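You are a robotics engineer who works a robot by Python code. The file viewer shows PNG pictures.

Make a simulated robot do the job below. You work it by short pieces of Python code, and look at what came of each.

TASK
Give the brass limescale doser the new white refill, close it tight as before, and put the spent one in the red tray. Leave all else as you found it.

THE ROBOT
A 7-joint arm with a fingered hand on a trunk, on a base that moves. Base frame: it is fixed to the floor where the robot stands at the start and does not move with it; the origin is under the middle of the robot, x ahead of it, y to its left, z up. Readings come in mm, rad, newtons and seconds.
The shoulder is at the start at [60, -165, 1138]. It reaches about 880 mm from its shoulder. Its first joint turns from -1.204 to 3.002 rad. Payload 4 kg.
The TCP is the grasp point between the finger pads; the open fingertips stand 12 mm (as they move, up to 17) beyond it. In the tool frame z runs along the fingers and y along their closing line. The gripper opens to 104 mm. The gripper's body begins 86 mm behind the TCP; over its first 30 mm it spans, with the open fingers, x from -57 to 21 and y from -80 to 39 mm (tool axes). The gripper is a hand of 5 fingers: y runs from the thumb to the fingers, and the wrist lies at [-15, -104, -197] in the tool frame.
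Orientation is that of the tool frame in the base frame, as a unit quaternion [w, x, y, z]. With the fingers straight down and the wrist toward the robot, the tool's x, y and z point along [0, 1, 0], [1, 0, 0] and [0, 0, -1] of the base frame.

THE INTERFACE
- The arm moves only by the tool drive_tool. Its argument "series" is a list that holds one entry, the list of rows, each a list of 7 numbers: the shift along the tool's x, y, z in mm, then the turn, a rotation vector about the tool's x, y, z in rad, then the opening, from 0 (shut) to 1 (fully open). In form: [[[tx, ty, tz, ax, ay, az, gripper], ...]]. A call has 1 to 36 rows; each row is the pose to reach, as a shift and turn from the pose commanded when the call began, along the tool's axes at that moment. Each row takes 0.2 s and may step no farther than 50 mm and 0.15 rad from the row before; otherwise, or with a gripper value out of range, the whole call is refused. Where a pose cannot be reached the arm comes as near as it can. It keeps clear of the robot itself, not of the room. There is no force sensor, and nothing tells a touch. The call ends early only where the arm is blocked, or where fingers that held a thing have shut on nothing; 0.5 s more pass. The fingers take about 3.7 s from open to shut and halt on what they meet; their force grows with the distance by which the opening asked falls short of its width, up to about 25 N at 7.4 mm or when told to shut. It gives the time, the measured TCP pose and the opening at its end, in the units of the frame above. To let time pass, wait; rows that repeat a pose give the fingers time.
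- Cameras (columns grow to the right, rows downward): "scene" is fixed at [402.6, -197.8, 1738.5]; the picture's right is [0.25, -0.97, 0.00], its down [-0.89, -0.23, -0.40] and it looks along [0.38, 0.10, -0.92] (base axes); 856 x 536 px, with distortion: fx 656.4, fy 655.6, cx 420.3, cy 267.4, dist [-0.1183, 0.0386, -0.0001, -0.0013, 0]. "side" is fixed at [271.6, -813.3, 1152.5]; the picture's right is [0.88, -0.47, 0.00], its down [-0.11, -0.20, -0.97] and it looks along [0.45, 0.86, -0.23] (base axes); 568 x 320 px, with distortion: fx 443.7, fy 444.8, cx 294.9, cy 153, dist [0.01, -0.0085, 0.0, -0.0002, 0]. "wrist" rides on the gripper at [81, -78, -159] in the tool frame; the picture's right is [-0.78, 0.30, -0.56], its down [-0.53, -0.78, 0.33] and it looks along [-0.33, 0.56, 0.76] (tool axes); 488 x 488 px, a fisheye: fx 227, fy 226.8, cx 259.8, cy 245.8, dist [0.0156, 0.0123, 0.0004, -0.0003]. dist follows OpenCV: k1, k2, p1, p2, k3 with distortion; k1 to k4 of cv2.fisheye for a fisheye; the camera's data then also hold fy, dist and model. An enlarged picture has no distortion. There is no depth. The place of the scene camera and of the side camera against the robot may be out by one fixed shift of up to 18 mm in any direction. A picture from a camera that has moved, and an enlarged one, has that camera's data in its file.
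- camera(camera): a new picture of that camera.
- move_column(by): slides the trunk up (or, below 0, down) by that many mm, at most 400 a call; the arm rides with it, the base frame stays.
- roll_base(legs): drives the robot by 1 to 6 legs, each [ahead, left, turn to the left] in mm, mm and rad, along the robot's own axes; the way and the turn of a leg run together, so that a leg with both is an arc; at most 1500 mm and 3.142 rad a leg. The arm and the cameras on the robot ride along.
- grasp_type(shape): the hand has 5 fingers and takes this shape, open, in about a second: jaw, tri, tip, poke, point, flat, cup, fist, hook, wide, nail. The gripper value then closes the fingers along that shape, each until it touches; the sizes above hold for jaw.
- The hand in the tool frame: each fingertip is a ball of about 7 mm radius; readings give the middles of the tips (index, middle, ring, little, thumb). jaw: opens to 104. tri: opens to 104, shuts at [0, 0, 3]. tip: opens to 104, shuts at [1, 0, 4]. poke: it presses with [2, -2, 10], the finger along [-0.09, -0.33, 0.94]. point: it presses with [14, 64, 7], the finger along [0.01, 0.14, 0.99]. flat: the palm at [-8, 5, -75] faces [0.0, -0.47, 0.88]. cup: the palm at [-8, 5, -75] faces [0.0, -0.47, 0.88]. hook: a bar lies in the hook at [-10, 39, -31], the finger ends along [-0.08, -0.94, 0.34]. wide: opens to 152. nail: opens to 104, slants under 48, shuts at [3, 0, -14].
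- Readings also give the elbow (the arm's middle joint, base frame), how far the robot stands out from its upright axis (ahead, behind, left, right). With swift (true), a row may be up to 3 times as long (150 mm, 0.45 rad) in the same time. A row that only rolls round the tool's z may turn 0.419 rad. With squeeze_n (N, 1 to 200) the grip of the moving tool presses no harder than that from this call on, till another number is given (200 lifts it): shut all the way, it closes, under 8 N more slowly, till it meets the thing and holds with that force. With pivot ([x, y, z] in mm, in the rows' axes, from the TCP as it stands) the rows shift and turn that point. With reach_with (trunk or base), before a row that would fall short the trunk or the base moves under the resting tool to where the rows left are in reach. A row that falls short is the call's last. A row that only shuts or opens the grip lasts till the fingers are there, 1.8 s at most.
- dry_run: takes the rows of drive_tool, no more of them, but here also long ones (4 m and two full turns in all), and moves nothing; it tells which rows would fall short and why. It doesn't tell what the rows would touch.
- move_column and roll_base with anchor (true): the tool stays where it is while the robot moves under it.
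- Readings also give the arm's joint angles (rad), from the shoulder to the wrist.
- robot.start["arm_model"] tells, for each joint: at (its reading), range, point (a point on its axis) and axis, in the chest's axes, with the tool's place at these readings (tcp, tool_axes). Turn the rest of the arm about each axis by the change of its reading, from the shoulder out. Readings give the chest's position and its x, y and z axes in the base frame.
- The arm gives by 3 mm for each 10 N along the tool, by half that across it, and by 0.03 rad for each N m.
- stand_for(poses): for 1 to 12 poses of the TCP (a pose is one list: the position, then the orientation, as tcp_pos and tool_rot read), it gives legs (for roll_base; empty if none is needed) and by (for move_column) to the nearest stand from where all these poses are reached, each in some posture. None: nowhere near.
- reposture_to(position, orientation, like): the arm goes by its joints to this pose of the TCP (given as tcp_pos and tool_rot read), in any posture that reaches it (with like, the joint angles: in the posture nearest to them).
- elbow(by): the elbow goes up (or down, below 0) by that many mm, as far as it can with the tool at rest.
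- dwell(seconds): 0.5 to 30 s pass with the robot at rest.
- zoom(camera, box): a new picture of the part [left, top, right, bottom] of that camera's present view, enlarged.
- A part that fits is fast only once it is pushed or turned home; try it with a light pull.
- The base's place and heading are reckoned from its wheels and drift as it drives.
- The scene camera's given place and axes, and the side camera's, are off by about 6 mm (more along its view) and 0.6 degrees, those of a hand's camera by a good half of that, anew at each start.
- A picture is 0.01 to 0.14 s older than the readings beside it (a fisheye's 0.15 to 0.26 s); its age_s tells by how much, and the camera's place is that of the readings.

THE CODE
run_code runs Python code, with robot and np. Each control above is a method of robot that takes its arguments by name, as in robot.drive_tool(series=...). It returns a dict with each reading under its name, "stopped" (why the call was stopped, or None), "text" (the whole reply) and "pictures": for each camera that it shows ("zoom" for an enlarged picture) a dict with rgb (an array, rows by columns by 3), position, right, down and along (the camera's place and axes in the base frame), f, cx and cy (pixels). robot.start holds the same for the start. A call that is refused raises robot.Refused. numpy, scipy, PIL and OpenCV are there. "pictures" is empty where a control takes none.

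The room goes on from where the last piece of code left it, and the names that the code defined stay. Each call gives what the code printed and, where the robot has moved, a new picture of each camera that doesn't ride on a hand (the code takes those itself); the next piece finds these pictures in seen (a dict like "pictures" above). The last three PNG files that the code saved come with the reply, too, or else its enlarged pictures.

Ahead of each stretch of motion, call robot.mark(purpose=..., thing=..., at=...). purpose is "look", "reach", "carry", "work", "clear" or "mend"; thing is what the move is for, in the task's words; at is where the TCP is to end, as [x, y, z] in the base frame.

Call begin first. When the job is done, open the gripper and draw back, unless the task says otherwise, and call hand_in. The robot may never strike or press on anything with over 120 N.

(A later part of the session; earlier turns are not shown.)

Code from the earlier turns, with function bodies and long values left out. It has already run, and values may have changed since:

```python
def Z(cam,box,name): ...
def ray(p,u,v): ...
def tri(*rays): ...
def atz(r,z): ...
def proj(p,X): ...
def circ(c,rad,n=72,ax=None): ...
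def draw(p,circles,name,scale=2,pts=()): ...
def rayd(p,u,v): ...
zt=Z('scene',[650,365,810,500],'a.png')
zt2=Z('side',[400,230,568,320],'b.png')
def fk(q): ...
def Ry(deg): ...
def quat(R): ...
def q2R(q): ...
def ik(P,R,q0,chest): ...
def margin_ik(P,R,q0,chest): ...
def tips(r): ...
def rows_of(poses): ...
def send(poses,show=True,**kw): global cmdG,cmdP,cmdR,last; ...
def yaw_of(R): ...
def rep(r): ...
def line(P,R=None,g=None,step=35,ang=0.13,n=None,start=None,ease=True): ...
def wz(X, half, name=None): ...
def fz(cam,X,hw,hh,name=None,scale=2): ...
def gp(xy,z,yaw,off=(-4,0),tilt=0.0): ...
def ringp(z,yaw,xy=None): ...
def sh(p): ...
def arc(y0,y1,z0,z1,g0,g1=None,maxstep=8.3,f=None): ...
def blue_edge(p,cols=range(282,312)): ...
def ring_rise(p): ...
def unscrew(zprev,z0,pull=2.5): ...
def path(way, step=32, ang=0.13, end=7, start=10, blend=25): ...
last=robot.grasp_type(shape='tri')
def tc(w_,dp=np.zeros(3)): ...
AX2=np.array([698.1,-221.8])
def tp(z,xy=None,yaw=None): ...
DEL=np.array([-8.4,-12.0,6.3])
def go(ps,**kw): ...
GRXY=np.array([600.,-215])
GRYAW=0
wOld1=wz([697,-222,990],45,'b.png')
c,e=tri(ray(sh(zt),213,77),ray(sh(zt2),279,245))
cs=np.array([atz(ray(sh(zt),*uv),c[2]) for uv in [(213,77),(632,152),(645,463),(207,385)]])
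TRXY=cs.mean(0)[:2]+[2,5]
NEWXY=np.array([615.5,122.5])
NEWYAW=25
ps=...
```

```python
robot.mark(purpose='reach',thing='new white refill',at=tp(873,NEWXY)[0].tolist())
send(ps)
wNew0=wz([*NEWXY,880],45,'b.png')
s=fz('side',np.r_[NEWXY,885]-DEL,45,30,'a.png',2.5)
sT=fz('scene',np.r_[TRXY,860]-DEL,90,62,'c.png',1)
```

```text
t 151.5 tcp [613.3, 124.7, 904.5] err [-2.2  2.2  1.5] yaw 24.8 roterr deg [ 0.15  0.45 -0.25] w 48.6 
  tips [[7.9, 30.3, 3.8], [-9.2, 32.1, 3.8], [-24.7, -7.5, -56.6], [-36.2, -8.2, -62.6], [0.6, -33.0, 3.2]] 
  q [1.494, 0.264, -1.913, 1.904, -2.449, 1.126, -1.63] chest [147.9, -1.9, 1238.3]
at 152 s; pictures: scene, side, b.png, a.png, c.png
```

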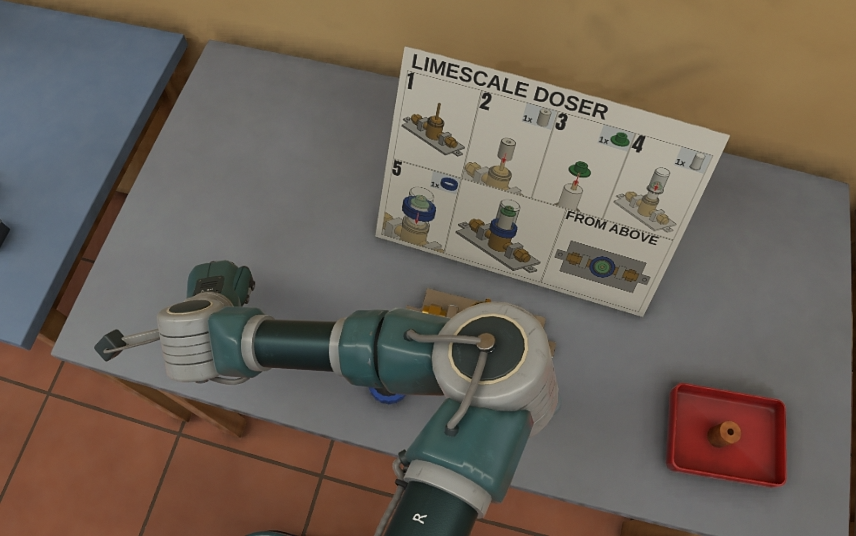

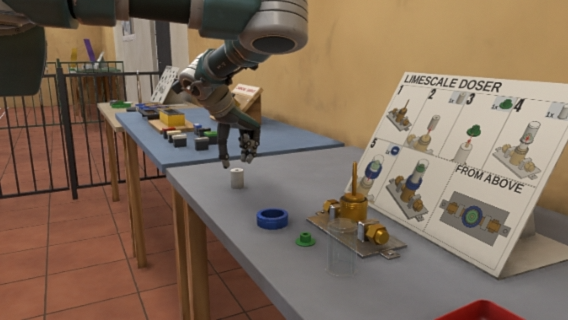

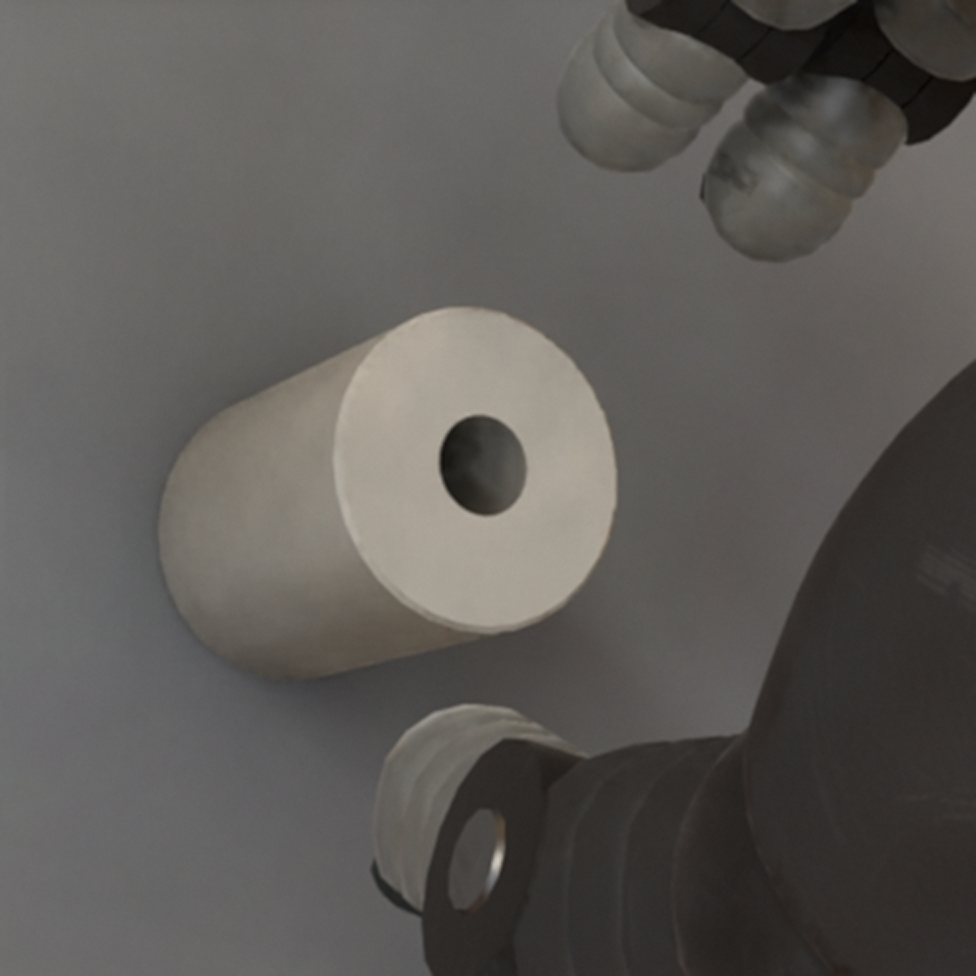

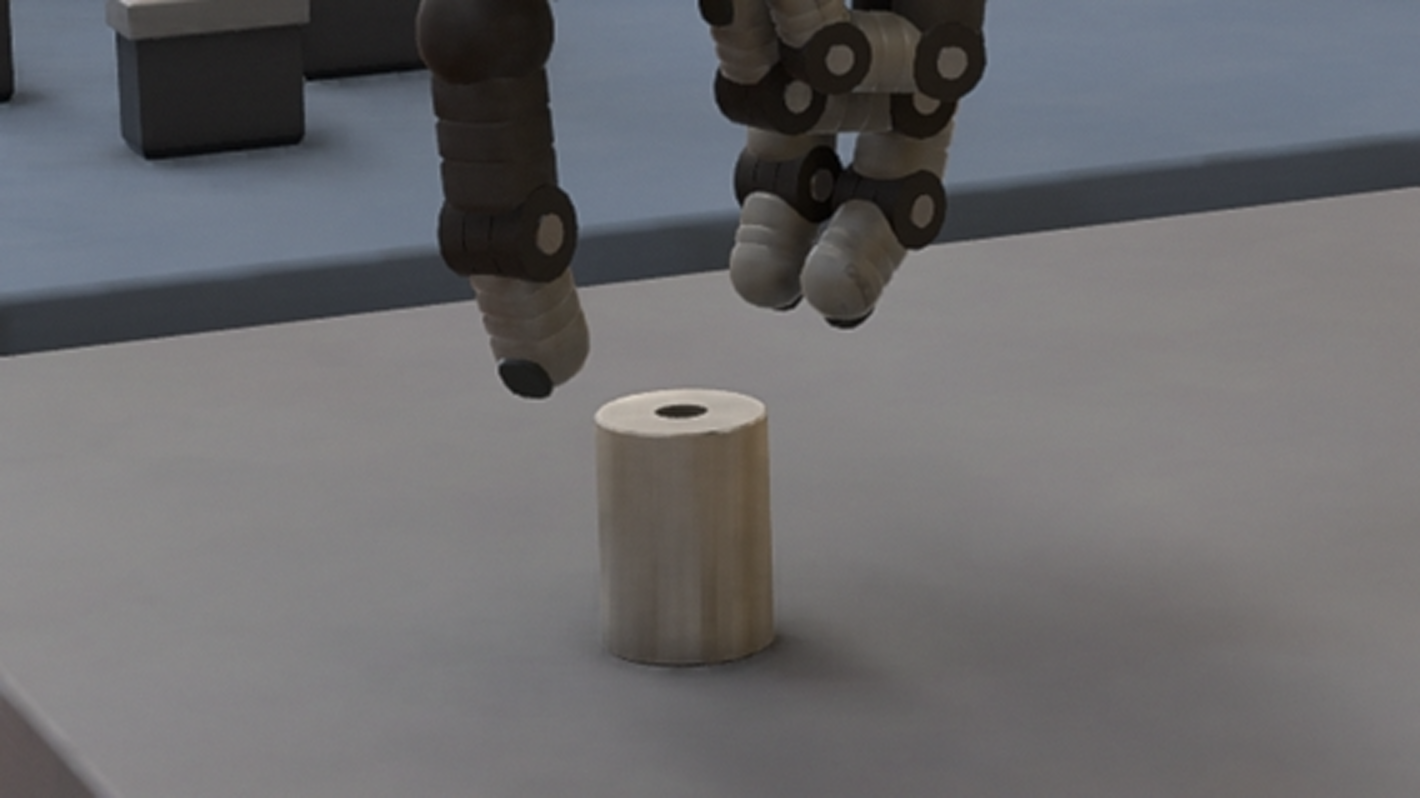

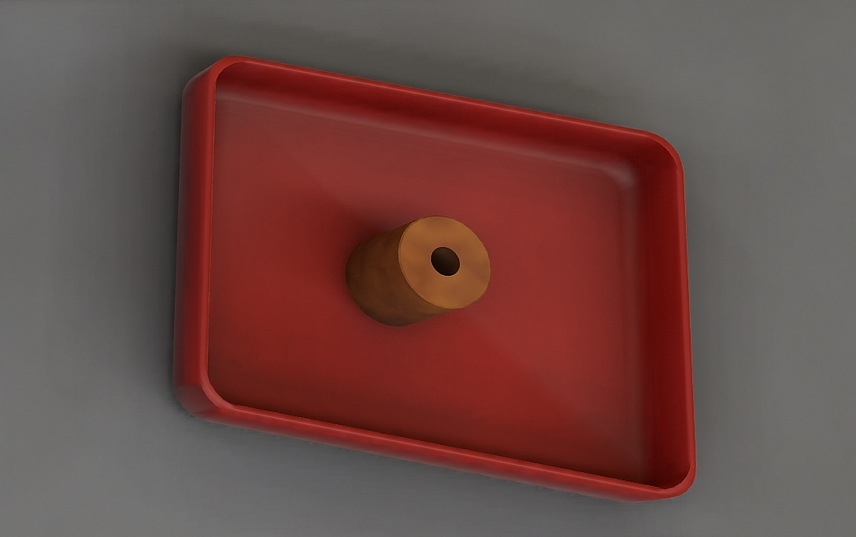

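```python
a=atz(ray(tc(wNew0),483/2,465/2),904.3-883.3);b=atz(ray(tc(wOld1),683/2,407/2),-9)
print(a,b)
d=(Ry(NEWYAW)@np.r_[(a-b)[:2],0])[:2];print(d)
assert np.linalg.norm(d)<4
NEW2=NEWXY+d
send(path([(*tp(873,NEW2,NEWYAW),.44)],end=5),show=False)
send([(*tp(873,NEW2,NEWYAW),0.16)],squeeze_n=10)
wNewG=wz([*NEWXY,875],45,'c.png')
assert 18<last['width']<32
robot.mark(purpose='carry',thing='new white refill',at=tp(944)[0].tolist())
go(path([(*tp(945,NEW2,NEWYAW),.16),(*tp(1022,[675,-120],10),.16),(*tp(1024),.16),(*tp(1009),.16)],step=40,end=4,start=7,blend=30))
sNew1=fz('side',[705,-210,975],50,34,'a.png',2.5)
wNew1=wz([697,-222,986],45,'b.png')
```

```text
[ 1.24 -0.97 21.  ] [-0.15 -0.95 -9.  ]
[-0.61  1.25]
t 153.9 tcp [612.5, 126.1, 874.5] err [-2.39  2.35  1.5 ] yaw 24.8 roterr deg [ 0.15  0.45 -0.25] w 22.0 
  tips [[8.7, 15.9, 3.2], [-8.6, 17.2, 4.2], [-24.8, -7.0, -59.9], [-36.1, -7.0, -66.0], [0.2, -21.9, 2.9]] 
  q [1.438, 0.248, -1.944, 1.862, -2.515, 1.103, -1.609] chest [147.9, -1.8, 1238.3]
t 157.7 tcp [697.8, -220.9, 1010.4] err [-0.3  0.9  1.4] yaw 4.8 roterr deg [ 0.15  0.33 -0.22] w 20.0 
  tips [[7.7, 17.0, 4.5], [-7.2, 16.9, 4.3], [-24.1, -4.9, -66.4], [-37.1, -5.3, -70.5], [0.2, -21.9, 2.9]] 
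  q [1.763, 1.119, -1.897, 1.981, -2.082, 0.97, -2.173] chest [148.3, -4.2, 1240.0]
at 158 s; pictures: scene, side, c.png, a.png, b.png
```

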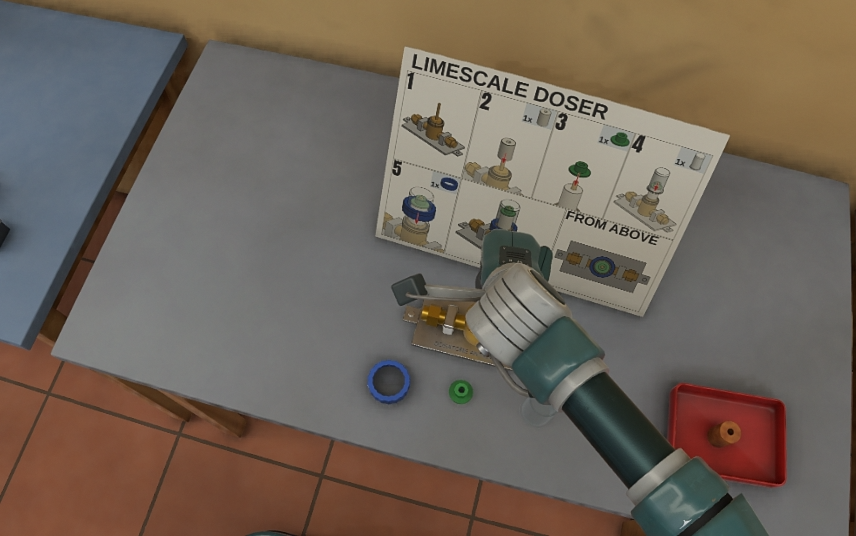

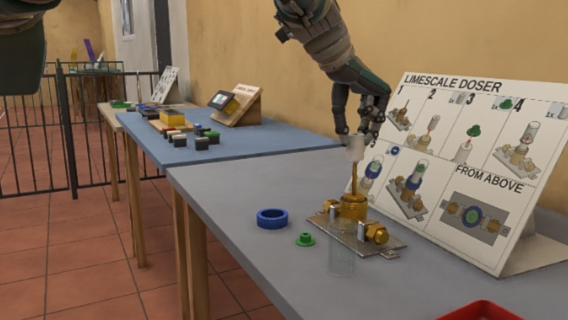

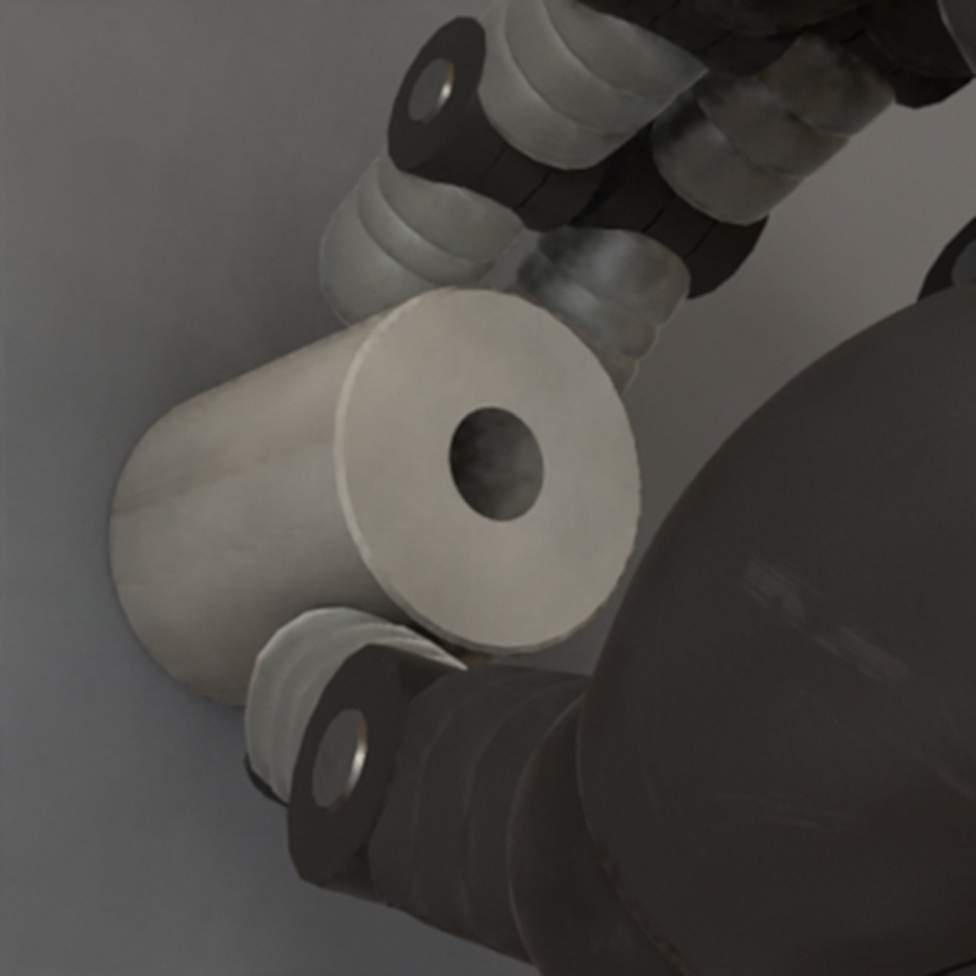

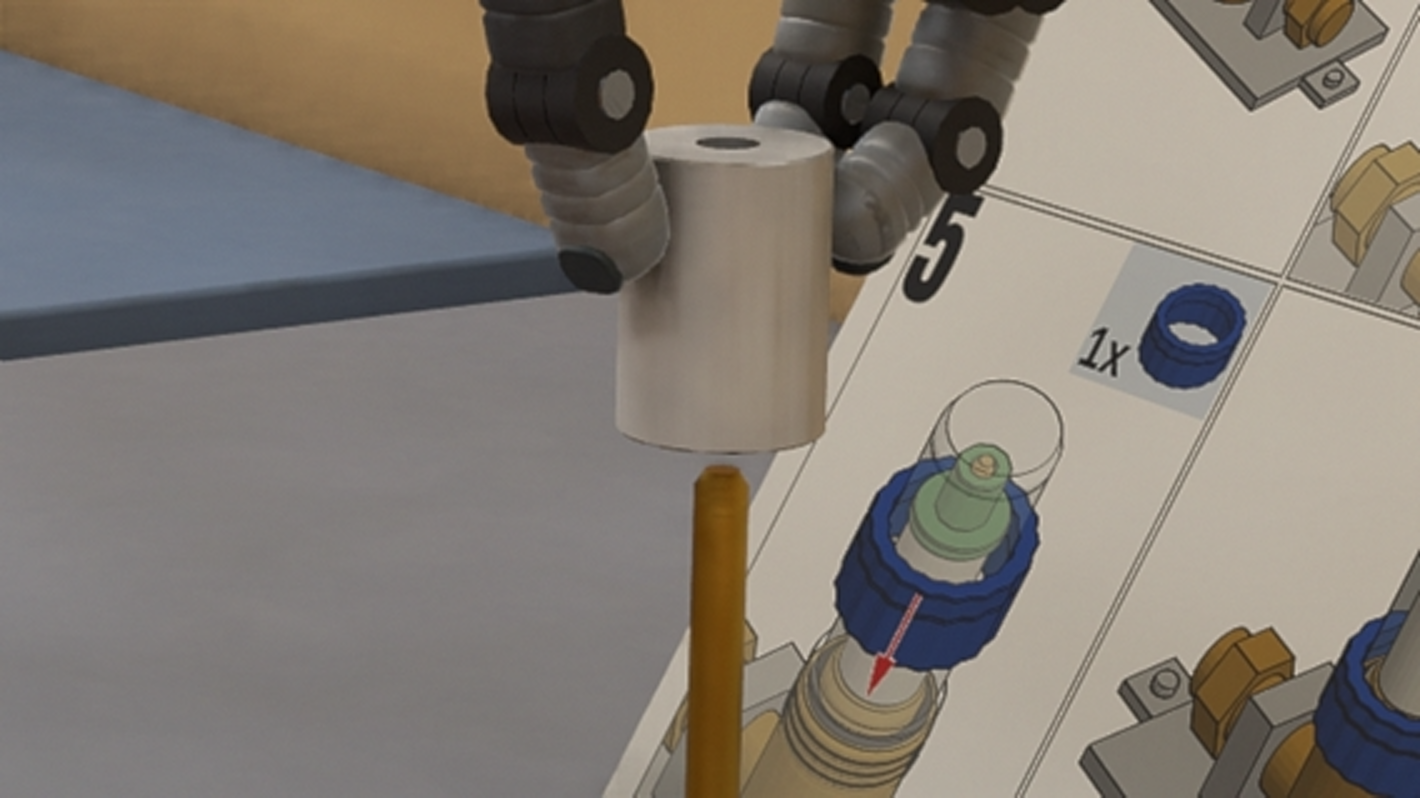

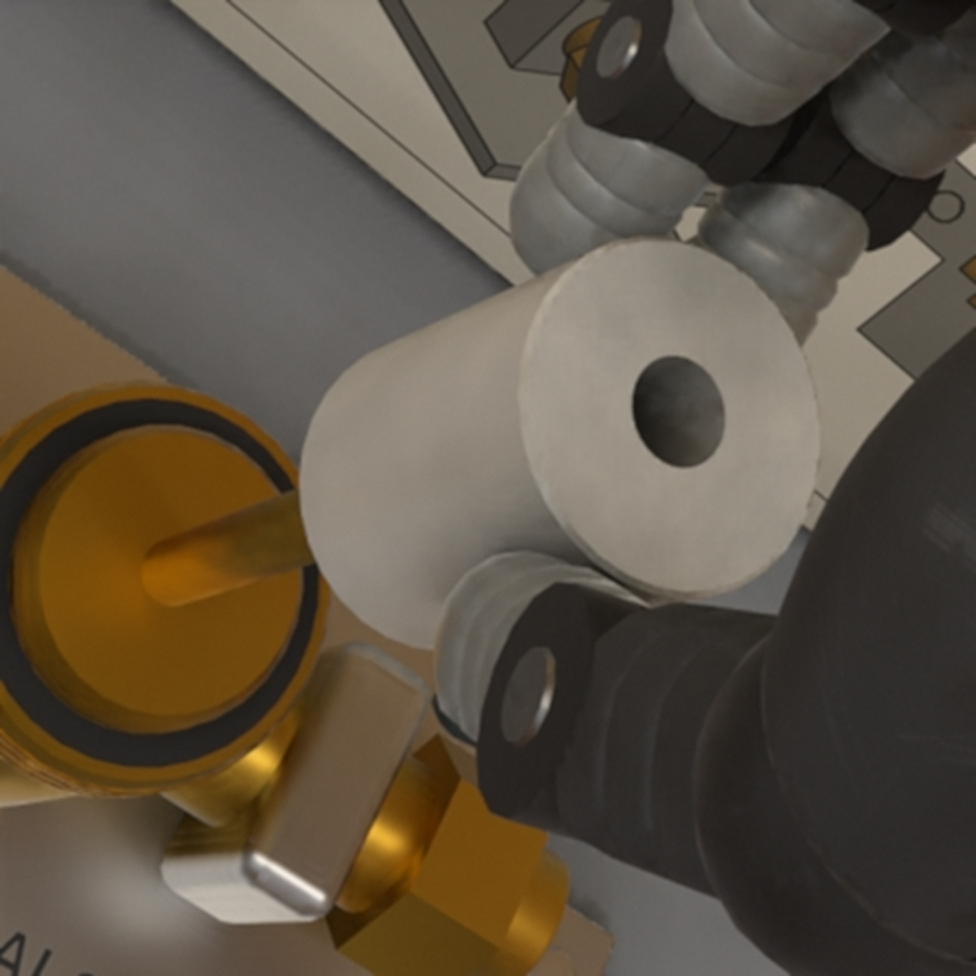

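```python
t=tc(wNew1)
zt_=1010.3
stem=atz(ray(t,172/2,572/2),zt_-912);top=atz(ray(t,678/2,411/2),-9)
print(stem,top)
def drawt(t,circles,name,scale=2):
    draw(t,circles,name,scale)
drawt(t,[(stem,4),(stem,17.3),(stem+[0,0,6.5],22),(stem-[0,0,30],4),(stem-[0,0,59],2.5),(top,15),(top,4.65),(top+[0,0,42],15),(top+[0,0,42],4.65)],'a.png',2.5)
t=tc(wOld1);stem0=atz(ray(t,167/2,586/2),1014.2-912);top0=atz(ray(t,683/2,407/2),-9);print(stem0,top0)
drawt(t,[(stem0,4),(stem0,17.3),(stem0+[0,0,6.5],22),(stem0-[0,0,30],4),(stem0-[0,0,59],2.5),(top0,15),(top0,4.65),(top0+[0,0,42],15),(top0+[0,0,42],4.65)],'b.png',2.5)
```

```text
[ 0.04 -0.52 98.3 ] [ 0.74 -2.83 -9.  ]
[ -2.06   0.79 102.2 ] [-0.15 -0.95 -9.  ]
at 158 s; pictures: a.png, b.png
```

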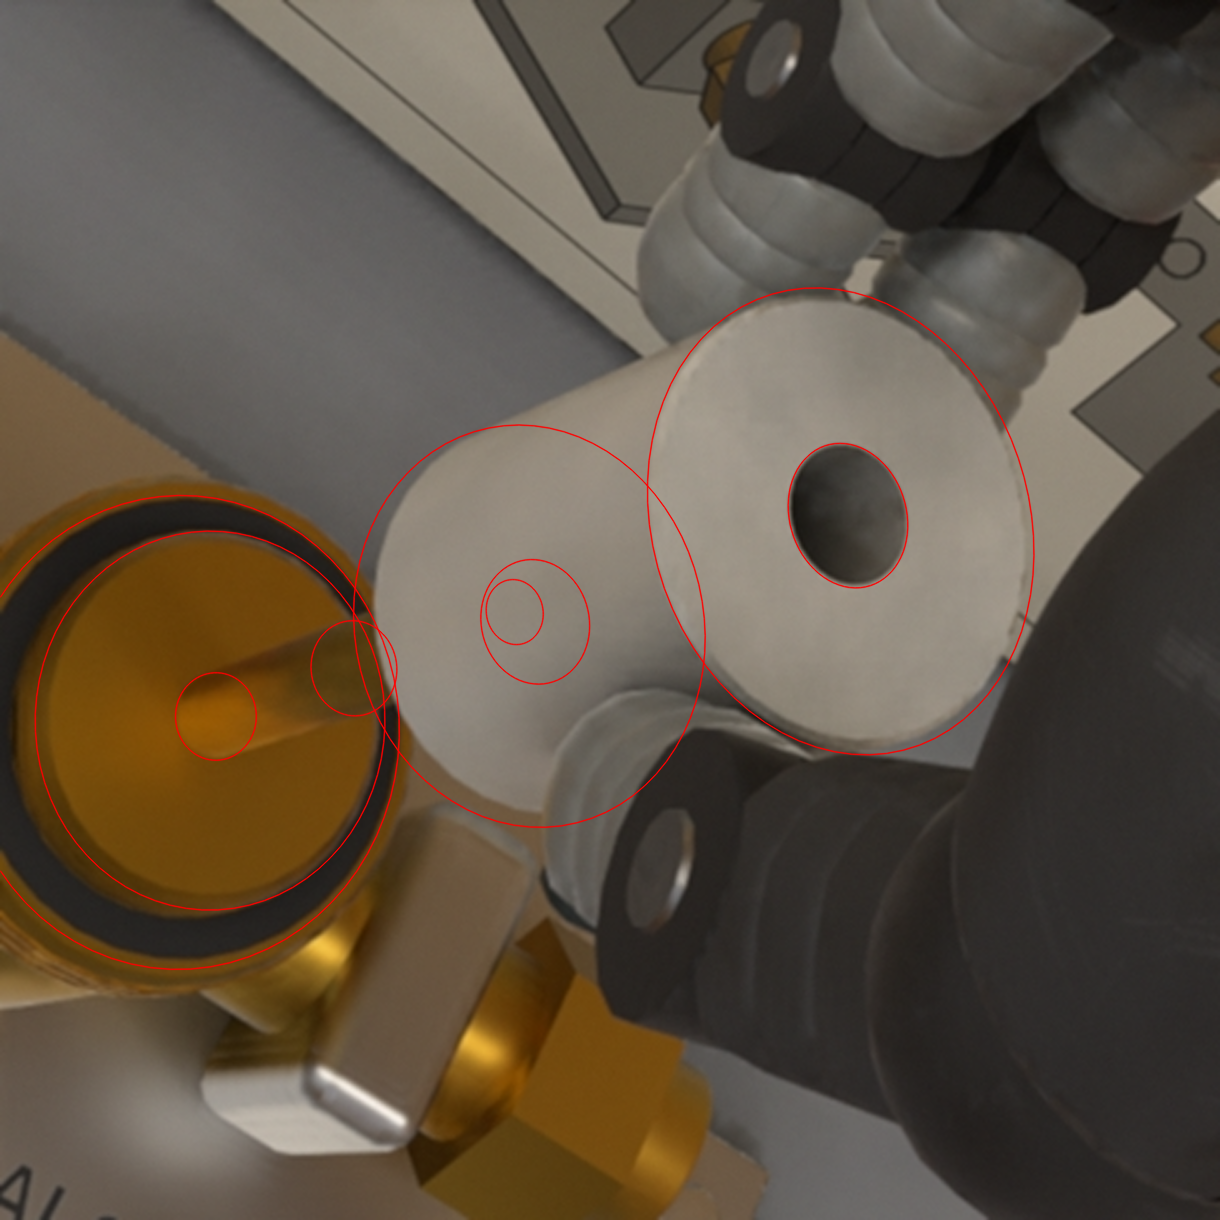

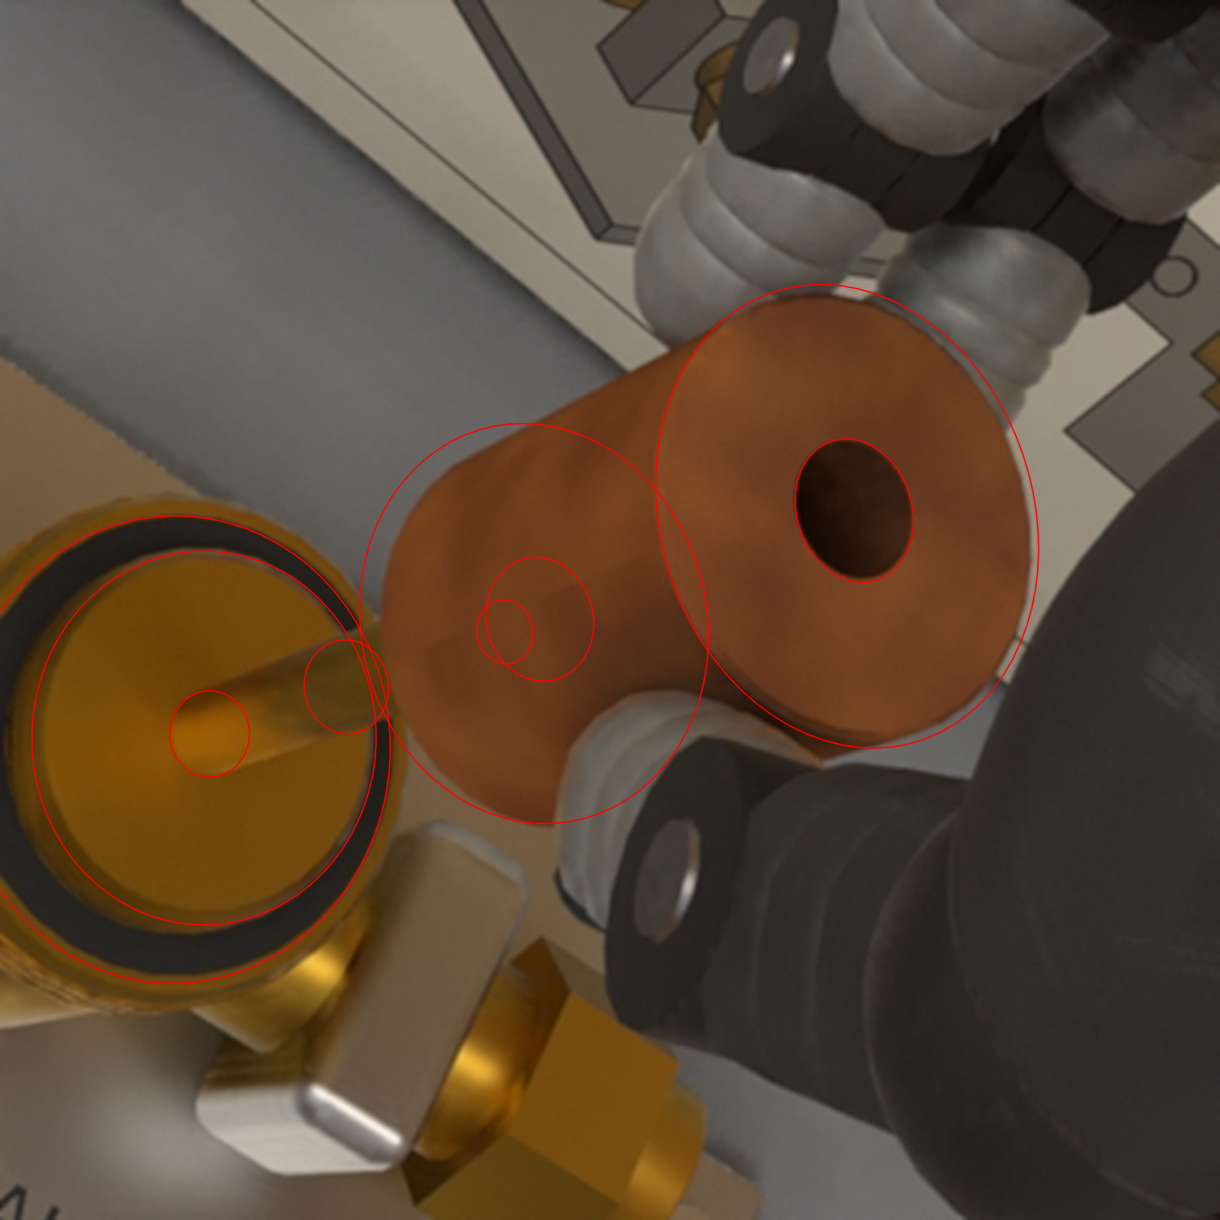

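```python
AX3=AX2+[0.8,0.65]
send([(*tp(z,AX3),.16) for z in (1007,1004,1001,997,992)])
s=fz('side',[705,-210,975],50,34,'a.png',2.5)
w=wz([697,-222,969],45,'b.png')
```

```text
t 159.1 tcp [696.8, -219.1, 992.7] err [-2.1   2.05  0.7 ] yaw 4.9 roterr deg [-0.01  0.16 -0.06] w 20.3 
  tips [[7.7, 17.0, 4.5], [-7.2, 16.9, 4.3], [-24.1, -4.9, -66.4], [-37.1, -5.3, -70.5], [0.3, -19.8, 3.5]] 
  q [1.724, 1.115, -1.908, 1.977, -2.129, 0.942, -2.147] chest [148.4, -4.2, 1240.0]
at 159 s; pictures: scene, side, a.png, b.png
```

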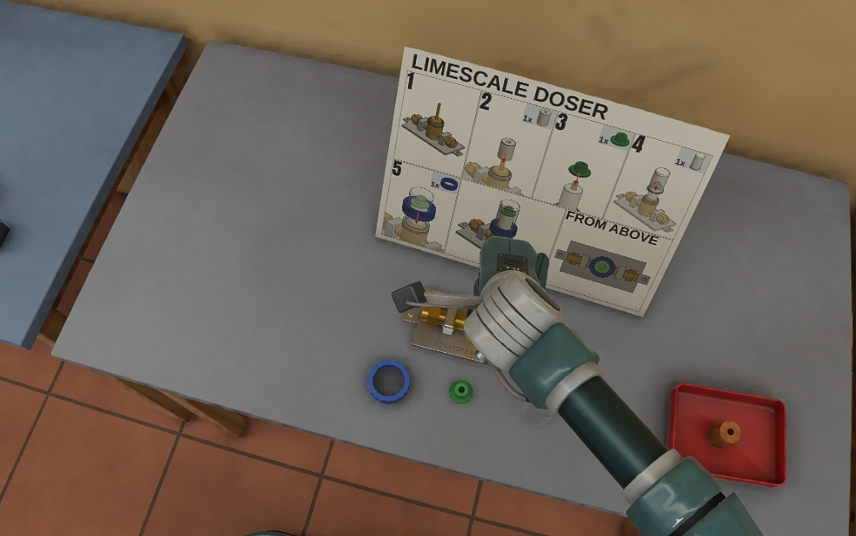

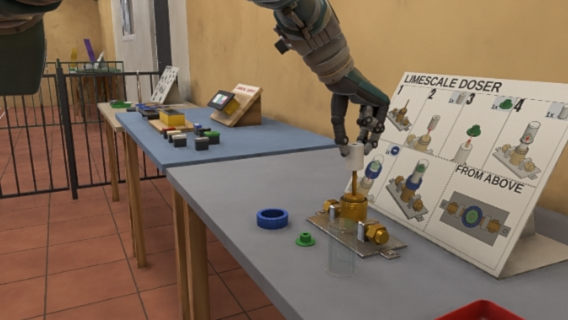

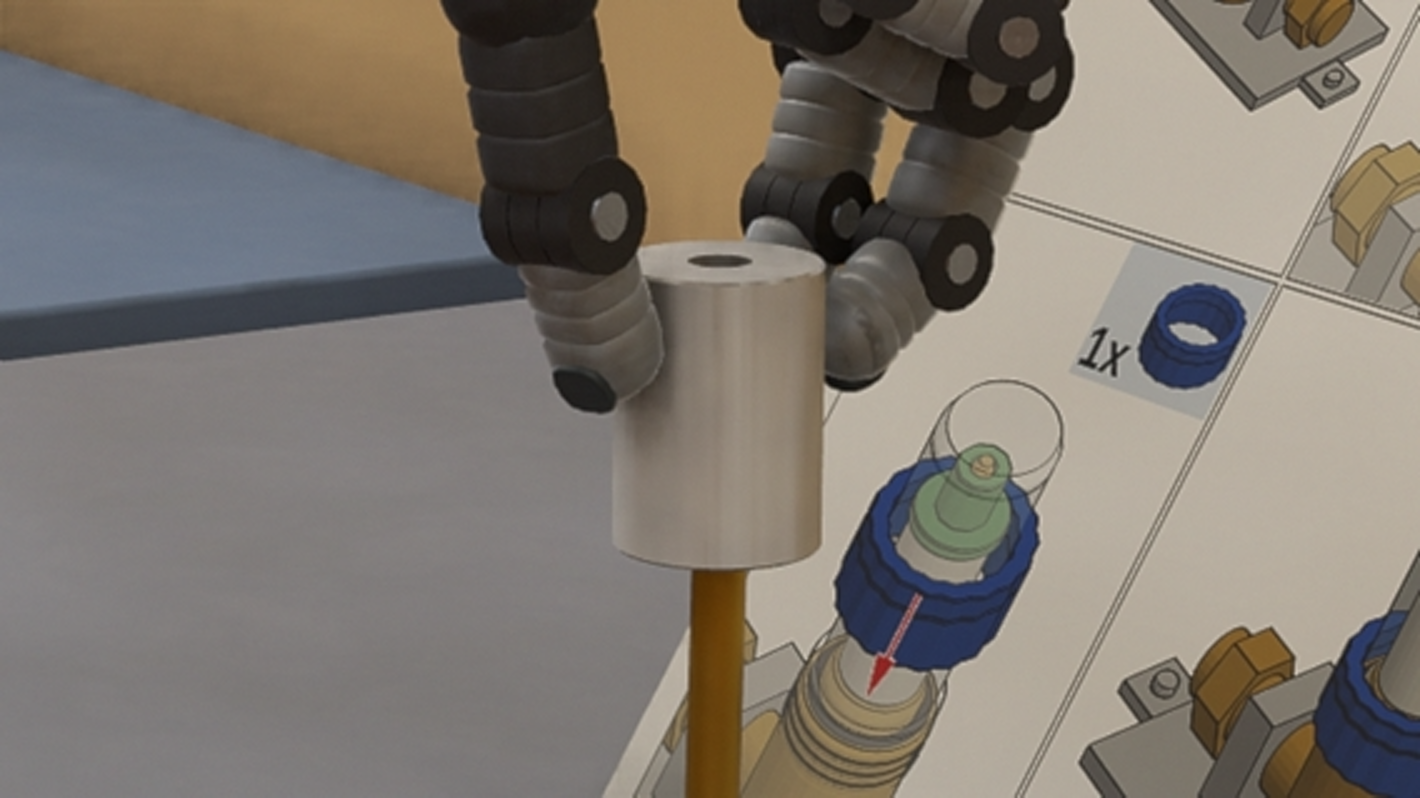

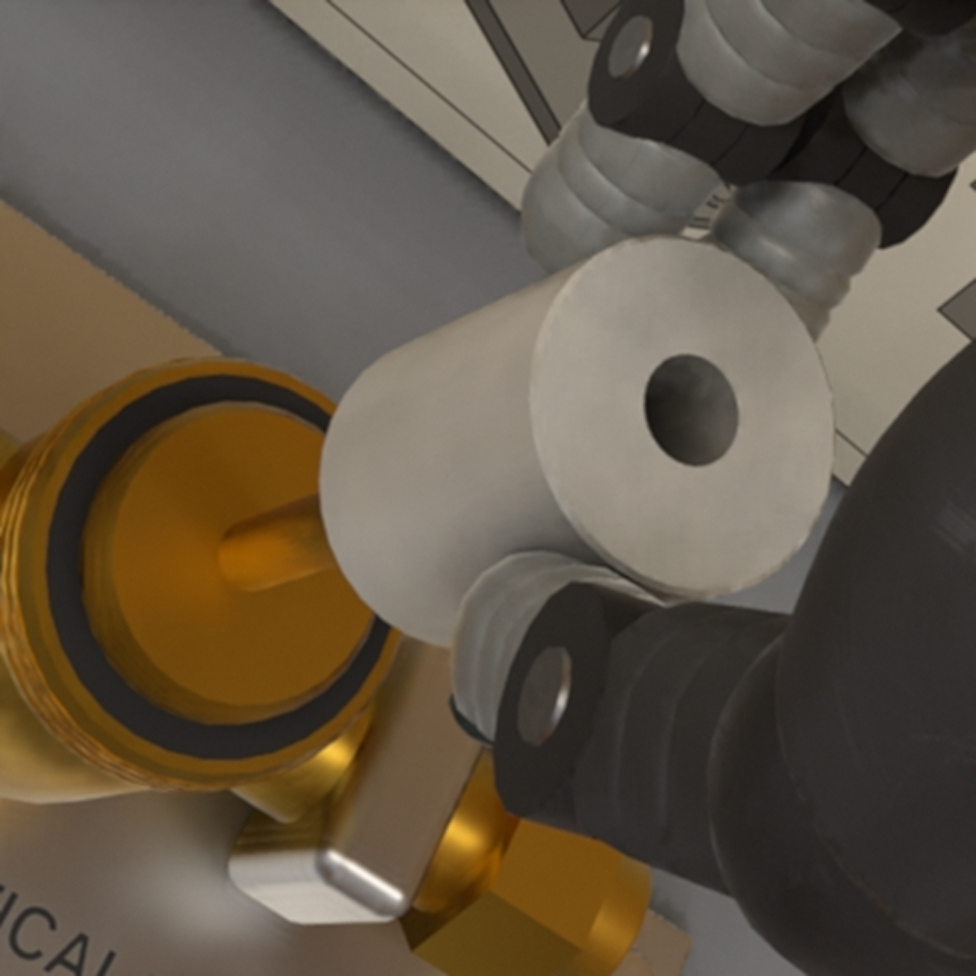

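```python
AX3=AX3+[0.3,-0.2]
send(path([(*tp(942.8,AX3),.16)],step=12,end=3,start=8))
s=fz('side',[705,-210,935],50,34,'a.png',2.5)
w=wz([697,-222,940],45,'b.png')
```

```text
t 160.6 tcp [696.7, -221.0, 945.3] err [-2.5   0.35  2.5 ] yaw 4.8 roterr deg [-0.01  0.16 -0.22] w 19.9 
  tips [[7.7, 17.0, 4.5], [-7.5, 17.8, 3.5], [-24.1, -4.9, -66.4], [-37.1, -5.3, -70.5], [0.3, -19.8, 3.5]] 
  q [1.649, 1.086, -1.962, 1.943, -2.248, 0.86, -2.063] chest [148.2, -3.9, 1238.6]
at 161 s; pictures: scene, side, a.png, b.png
```

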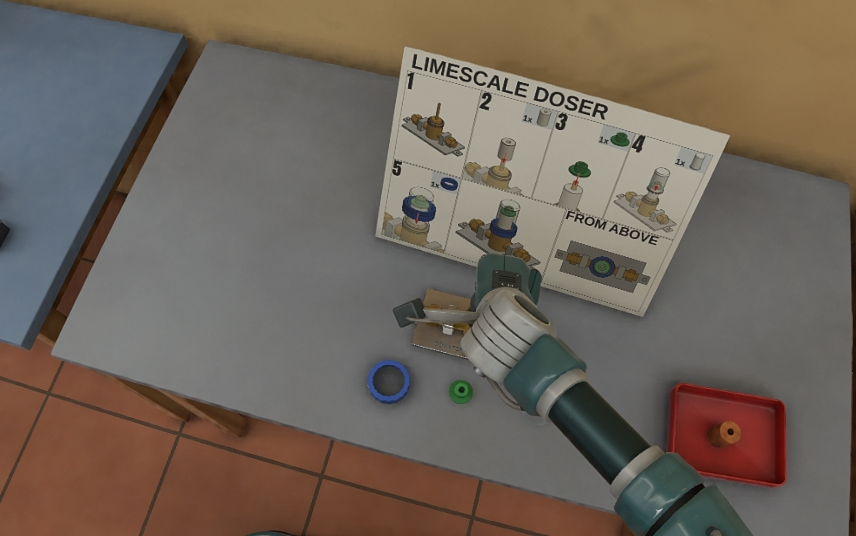

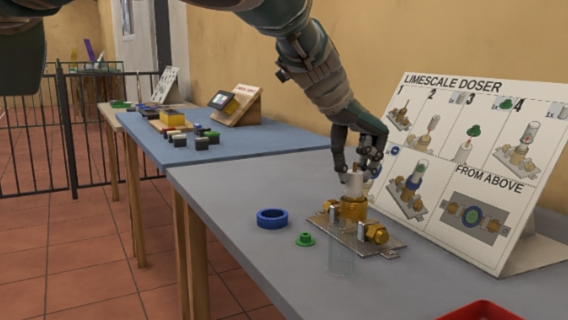

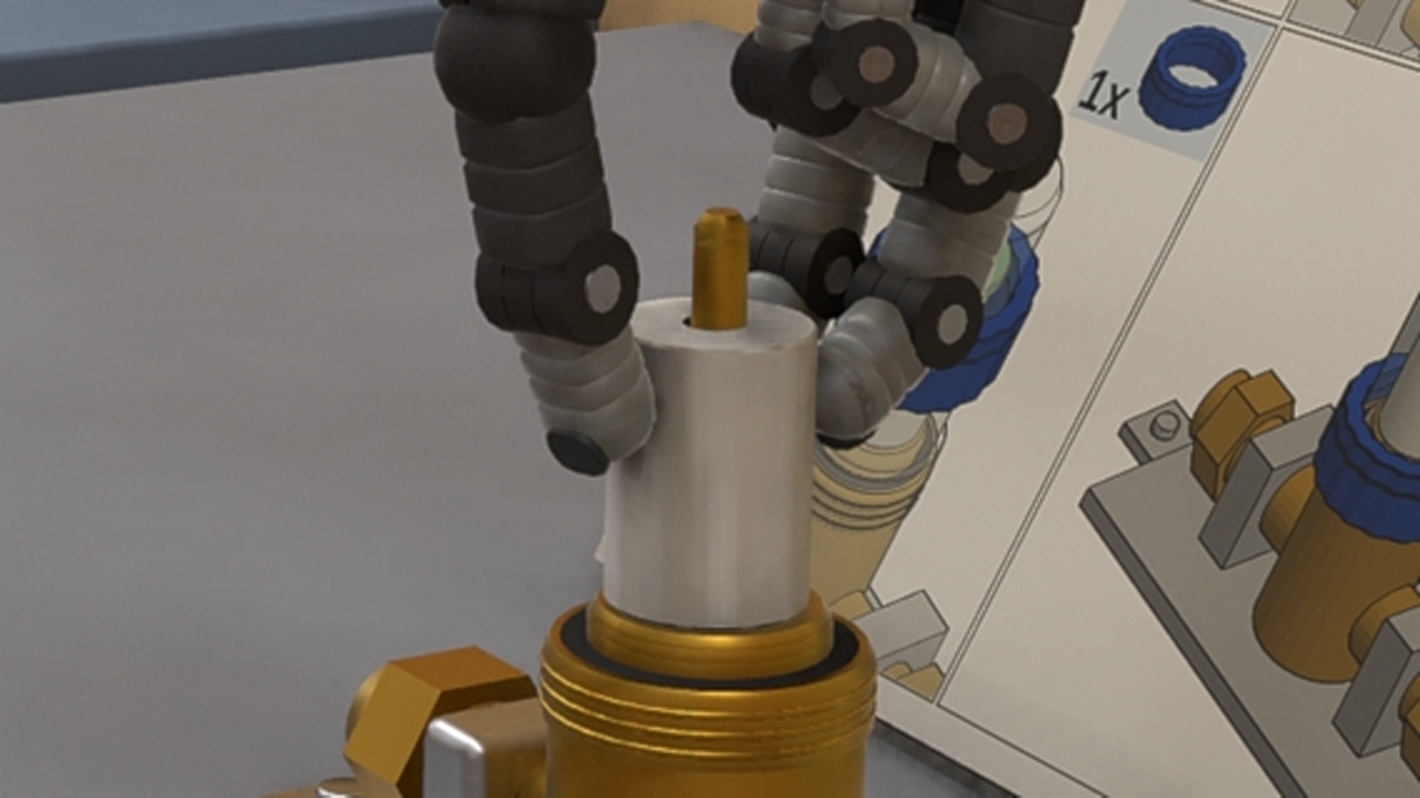

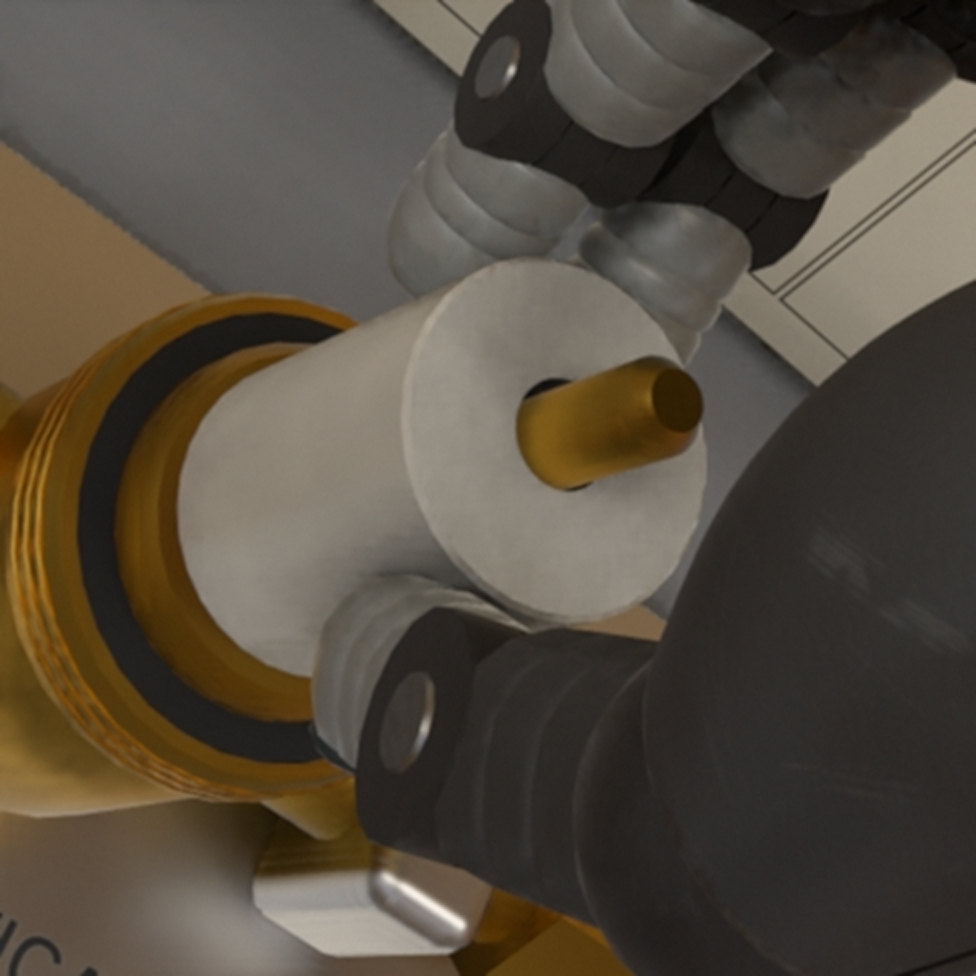

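```python
robot.mark(purpose='clear',thing='new white refill',at=tp(1000)[0].tolist())
send([(*tp(942.8,AX3),.42)],show=False)
robot.mark(purpose='reach',thing='green retainer of the limescale doser',at=tp(853,GRXY)[0].tolist())
go(path([(*tp(1003,AX3),.42),(*tp(1003,[615,-216],2),.36),(*tp(920,GRXY,GRYAW),.32),(*tp(853,GRXY,GRYAW),.30)],end=4))
w=wz([*GRXY,850],45,'b.png')
s=fz('side',np.r_[GRXY,855]-DEL,45,30,'a.png',2.5)
```

```text
t 165.6 tcp [596.8, -212.8, 855.5] err [-3.2  2.2  2.5] yaw 0.2 roterr deg [0.32 0.16 0.16] w 31.4 
  tips [[7.8, 23.2, 3.7], [-8.4, 22.8, 4.0], [-24.7, -7.2, -56.4], [-35.7, -8.2, -62.7], [0.1, -24.0, 3.0]] 
  q [1.435, 1.166, -2.07, 2.166, -2.737, 0.93, -1.623] chest [147.5, -2.9, 1235.7]
at 166 s; pictures: scene, side, b.png, a.png
```

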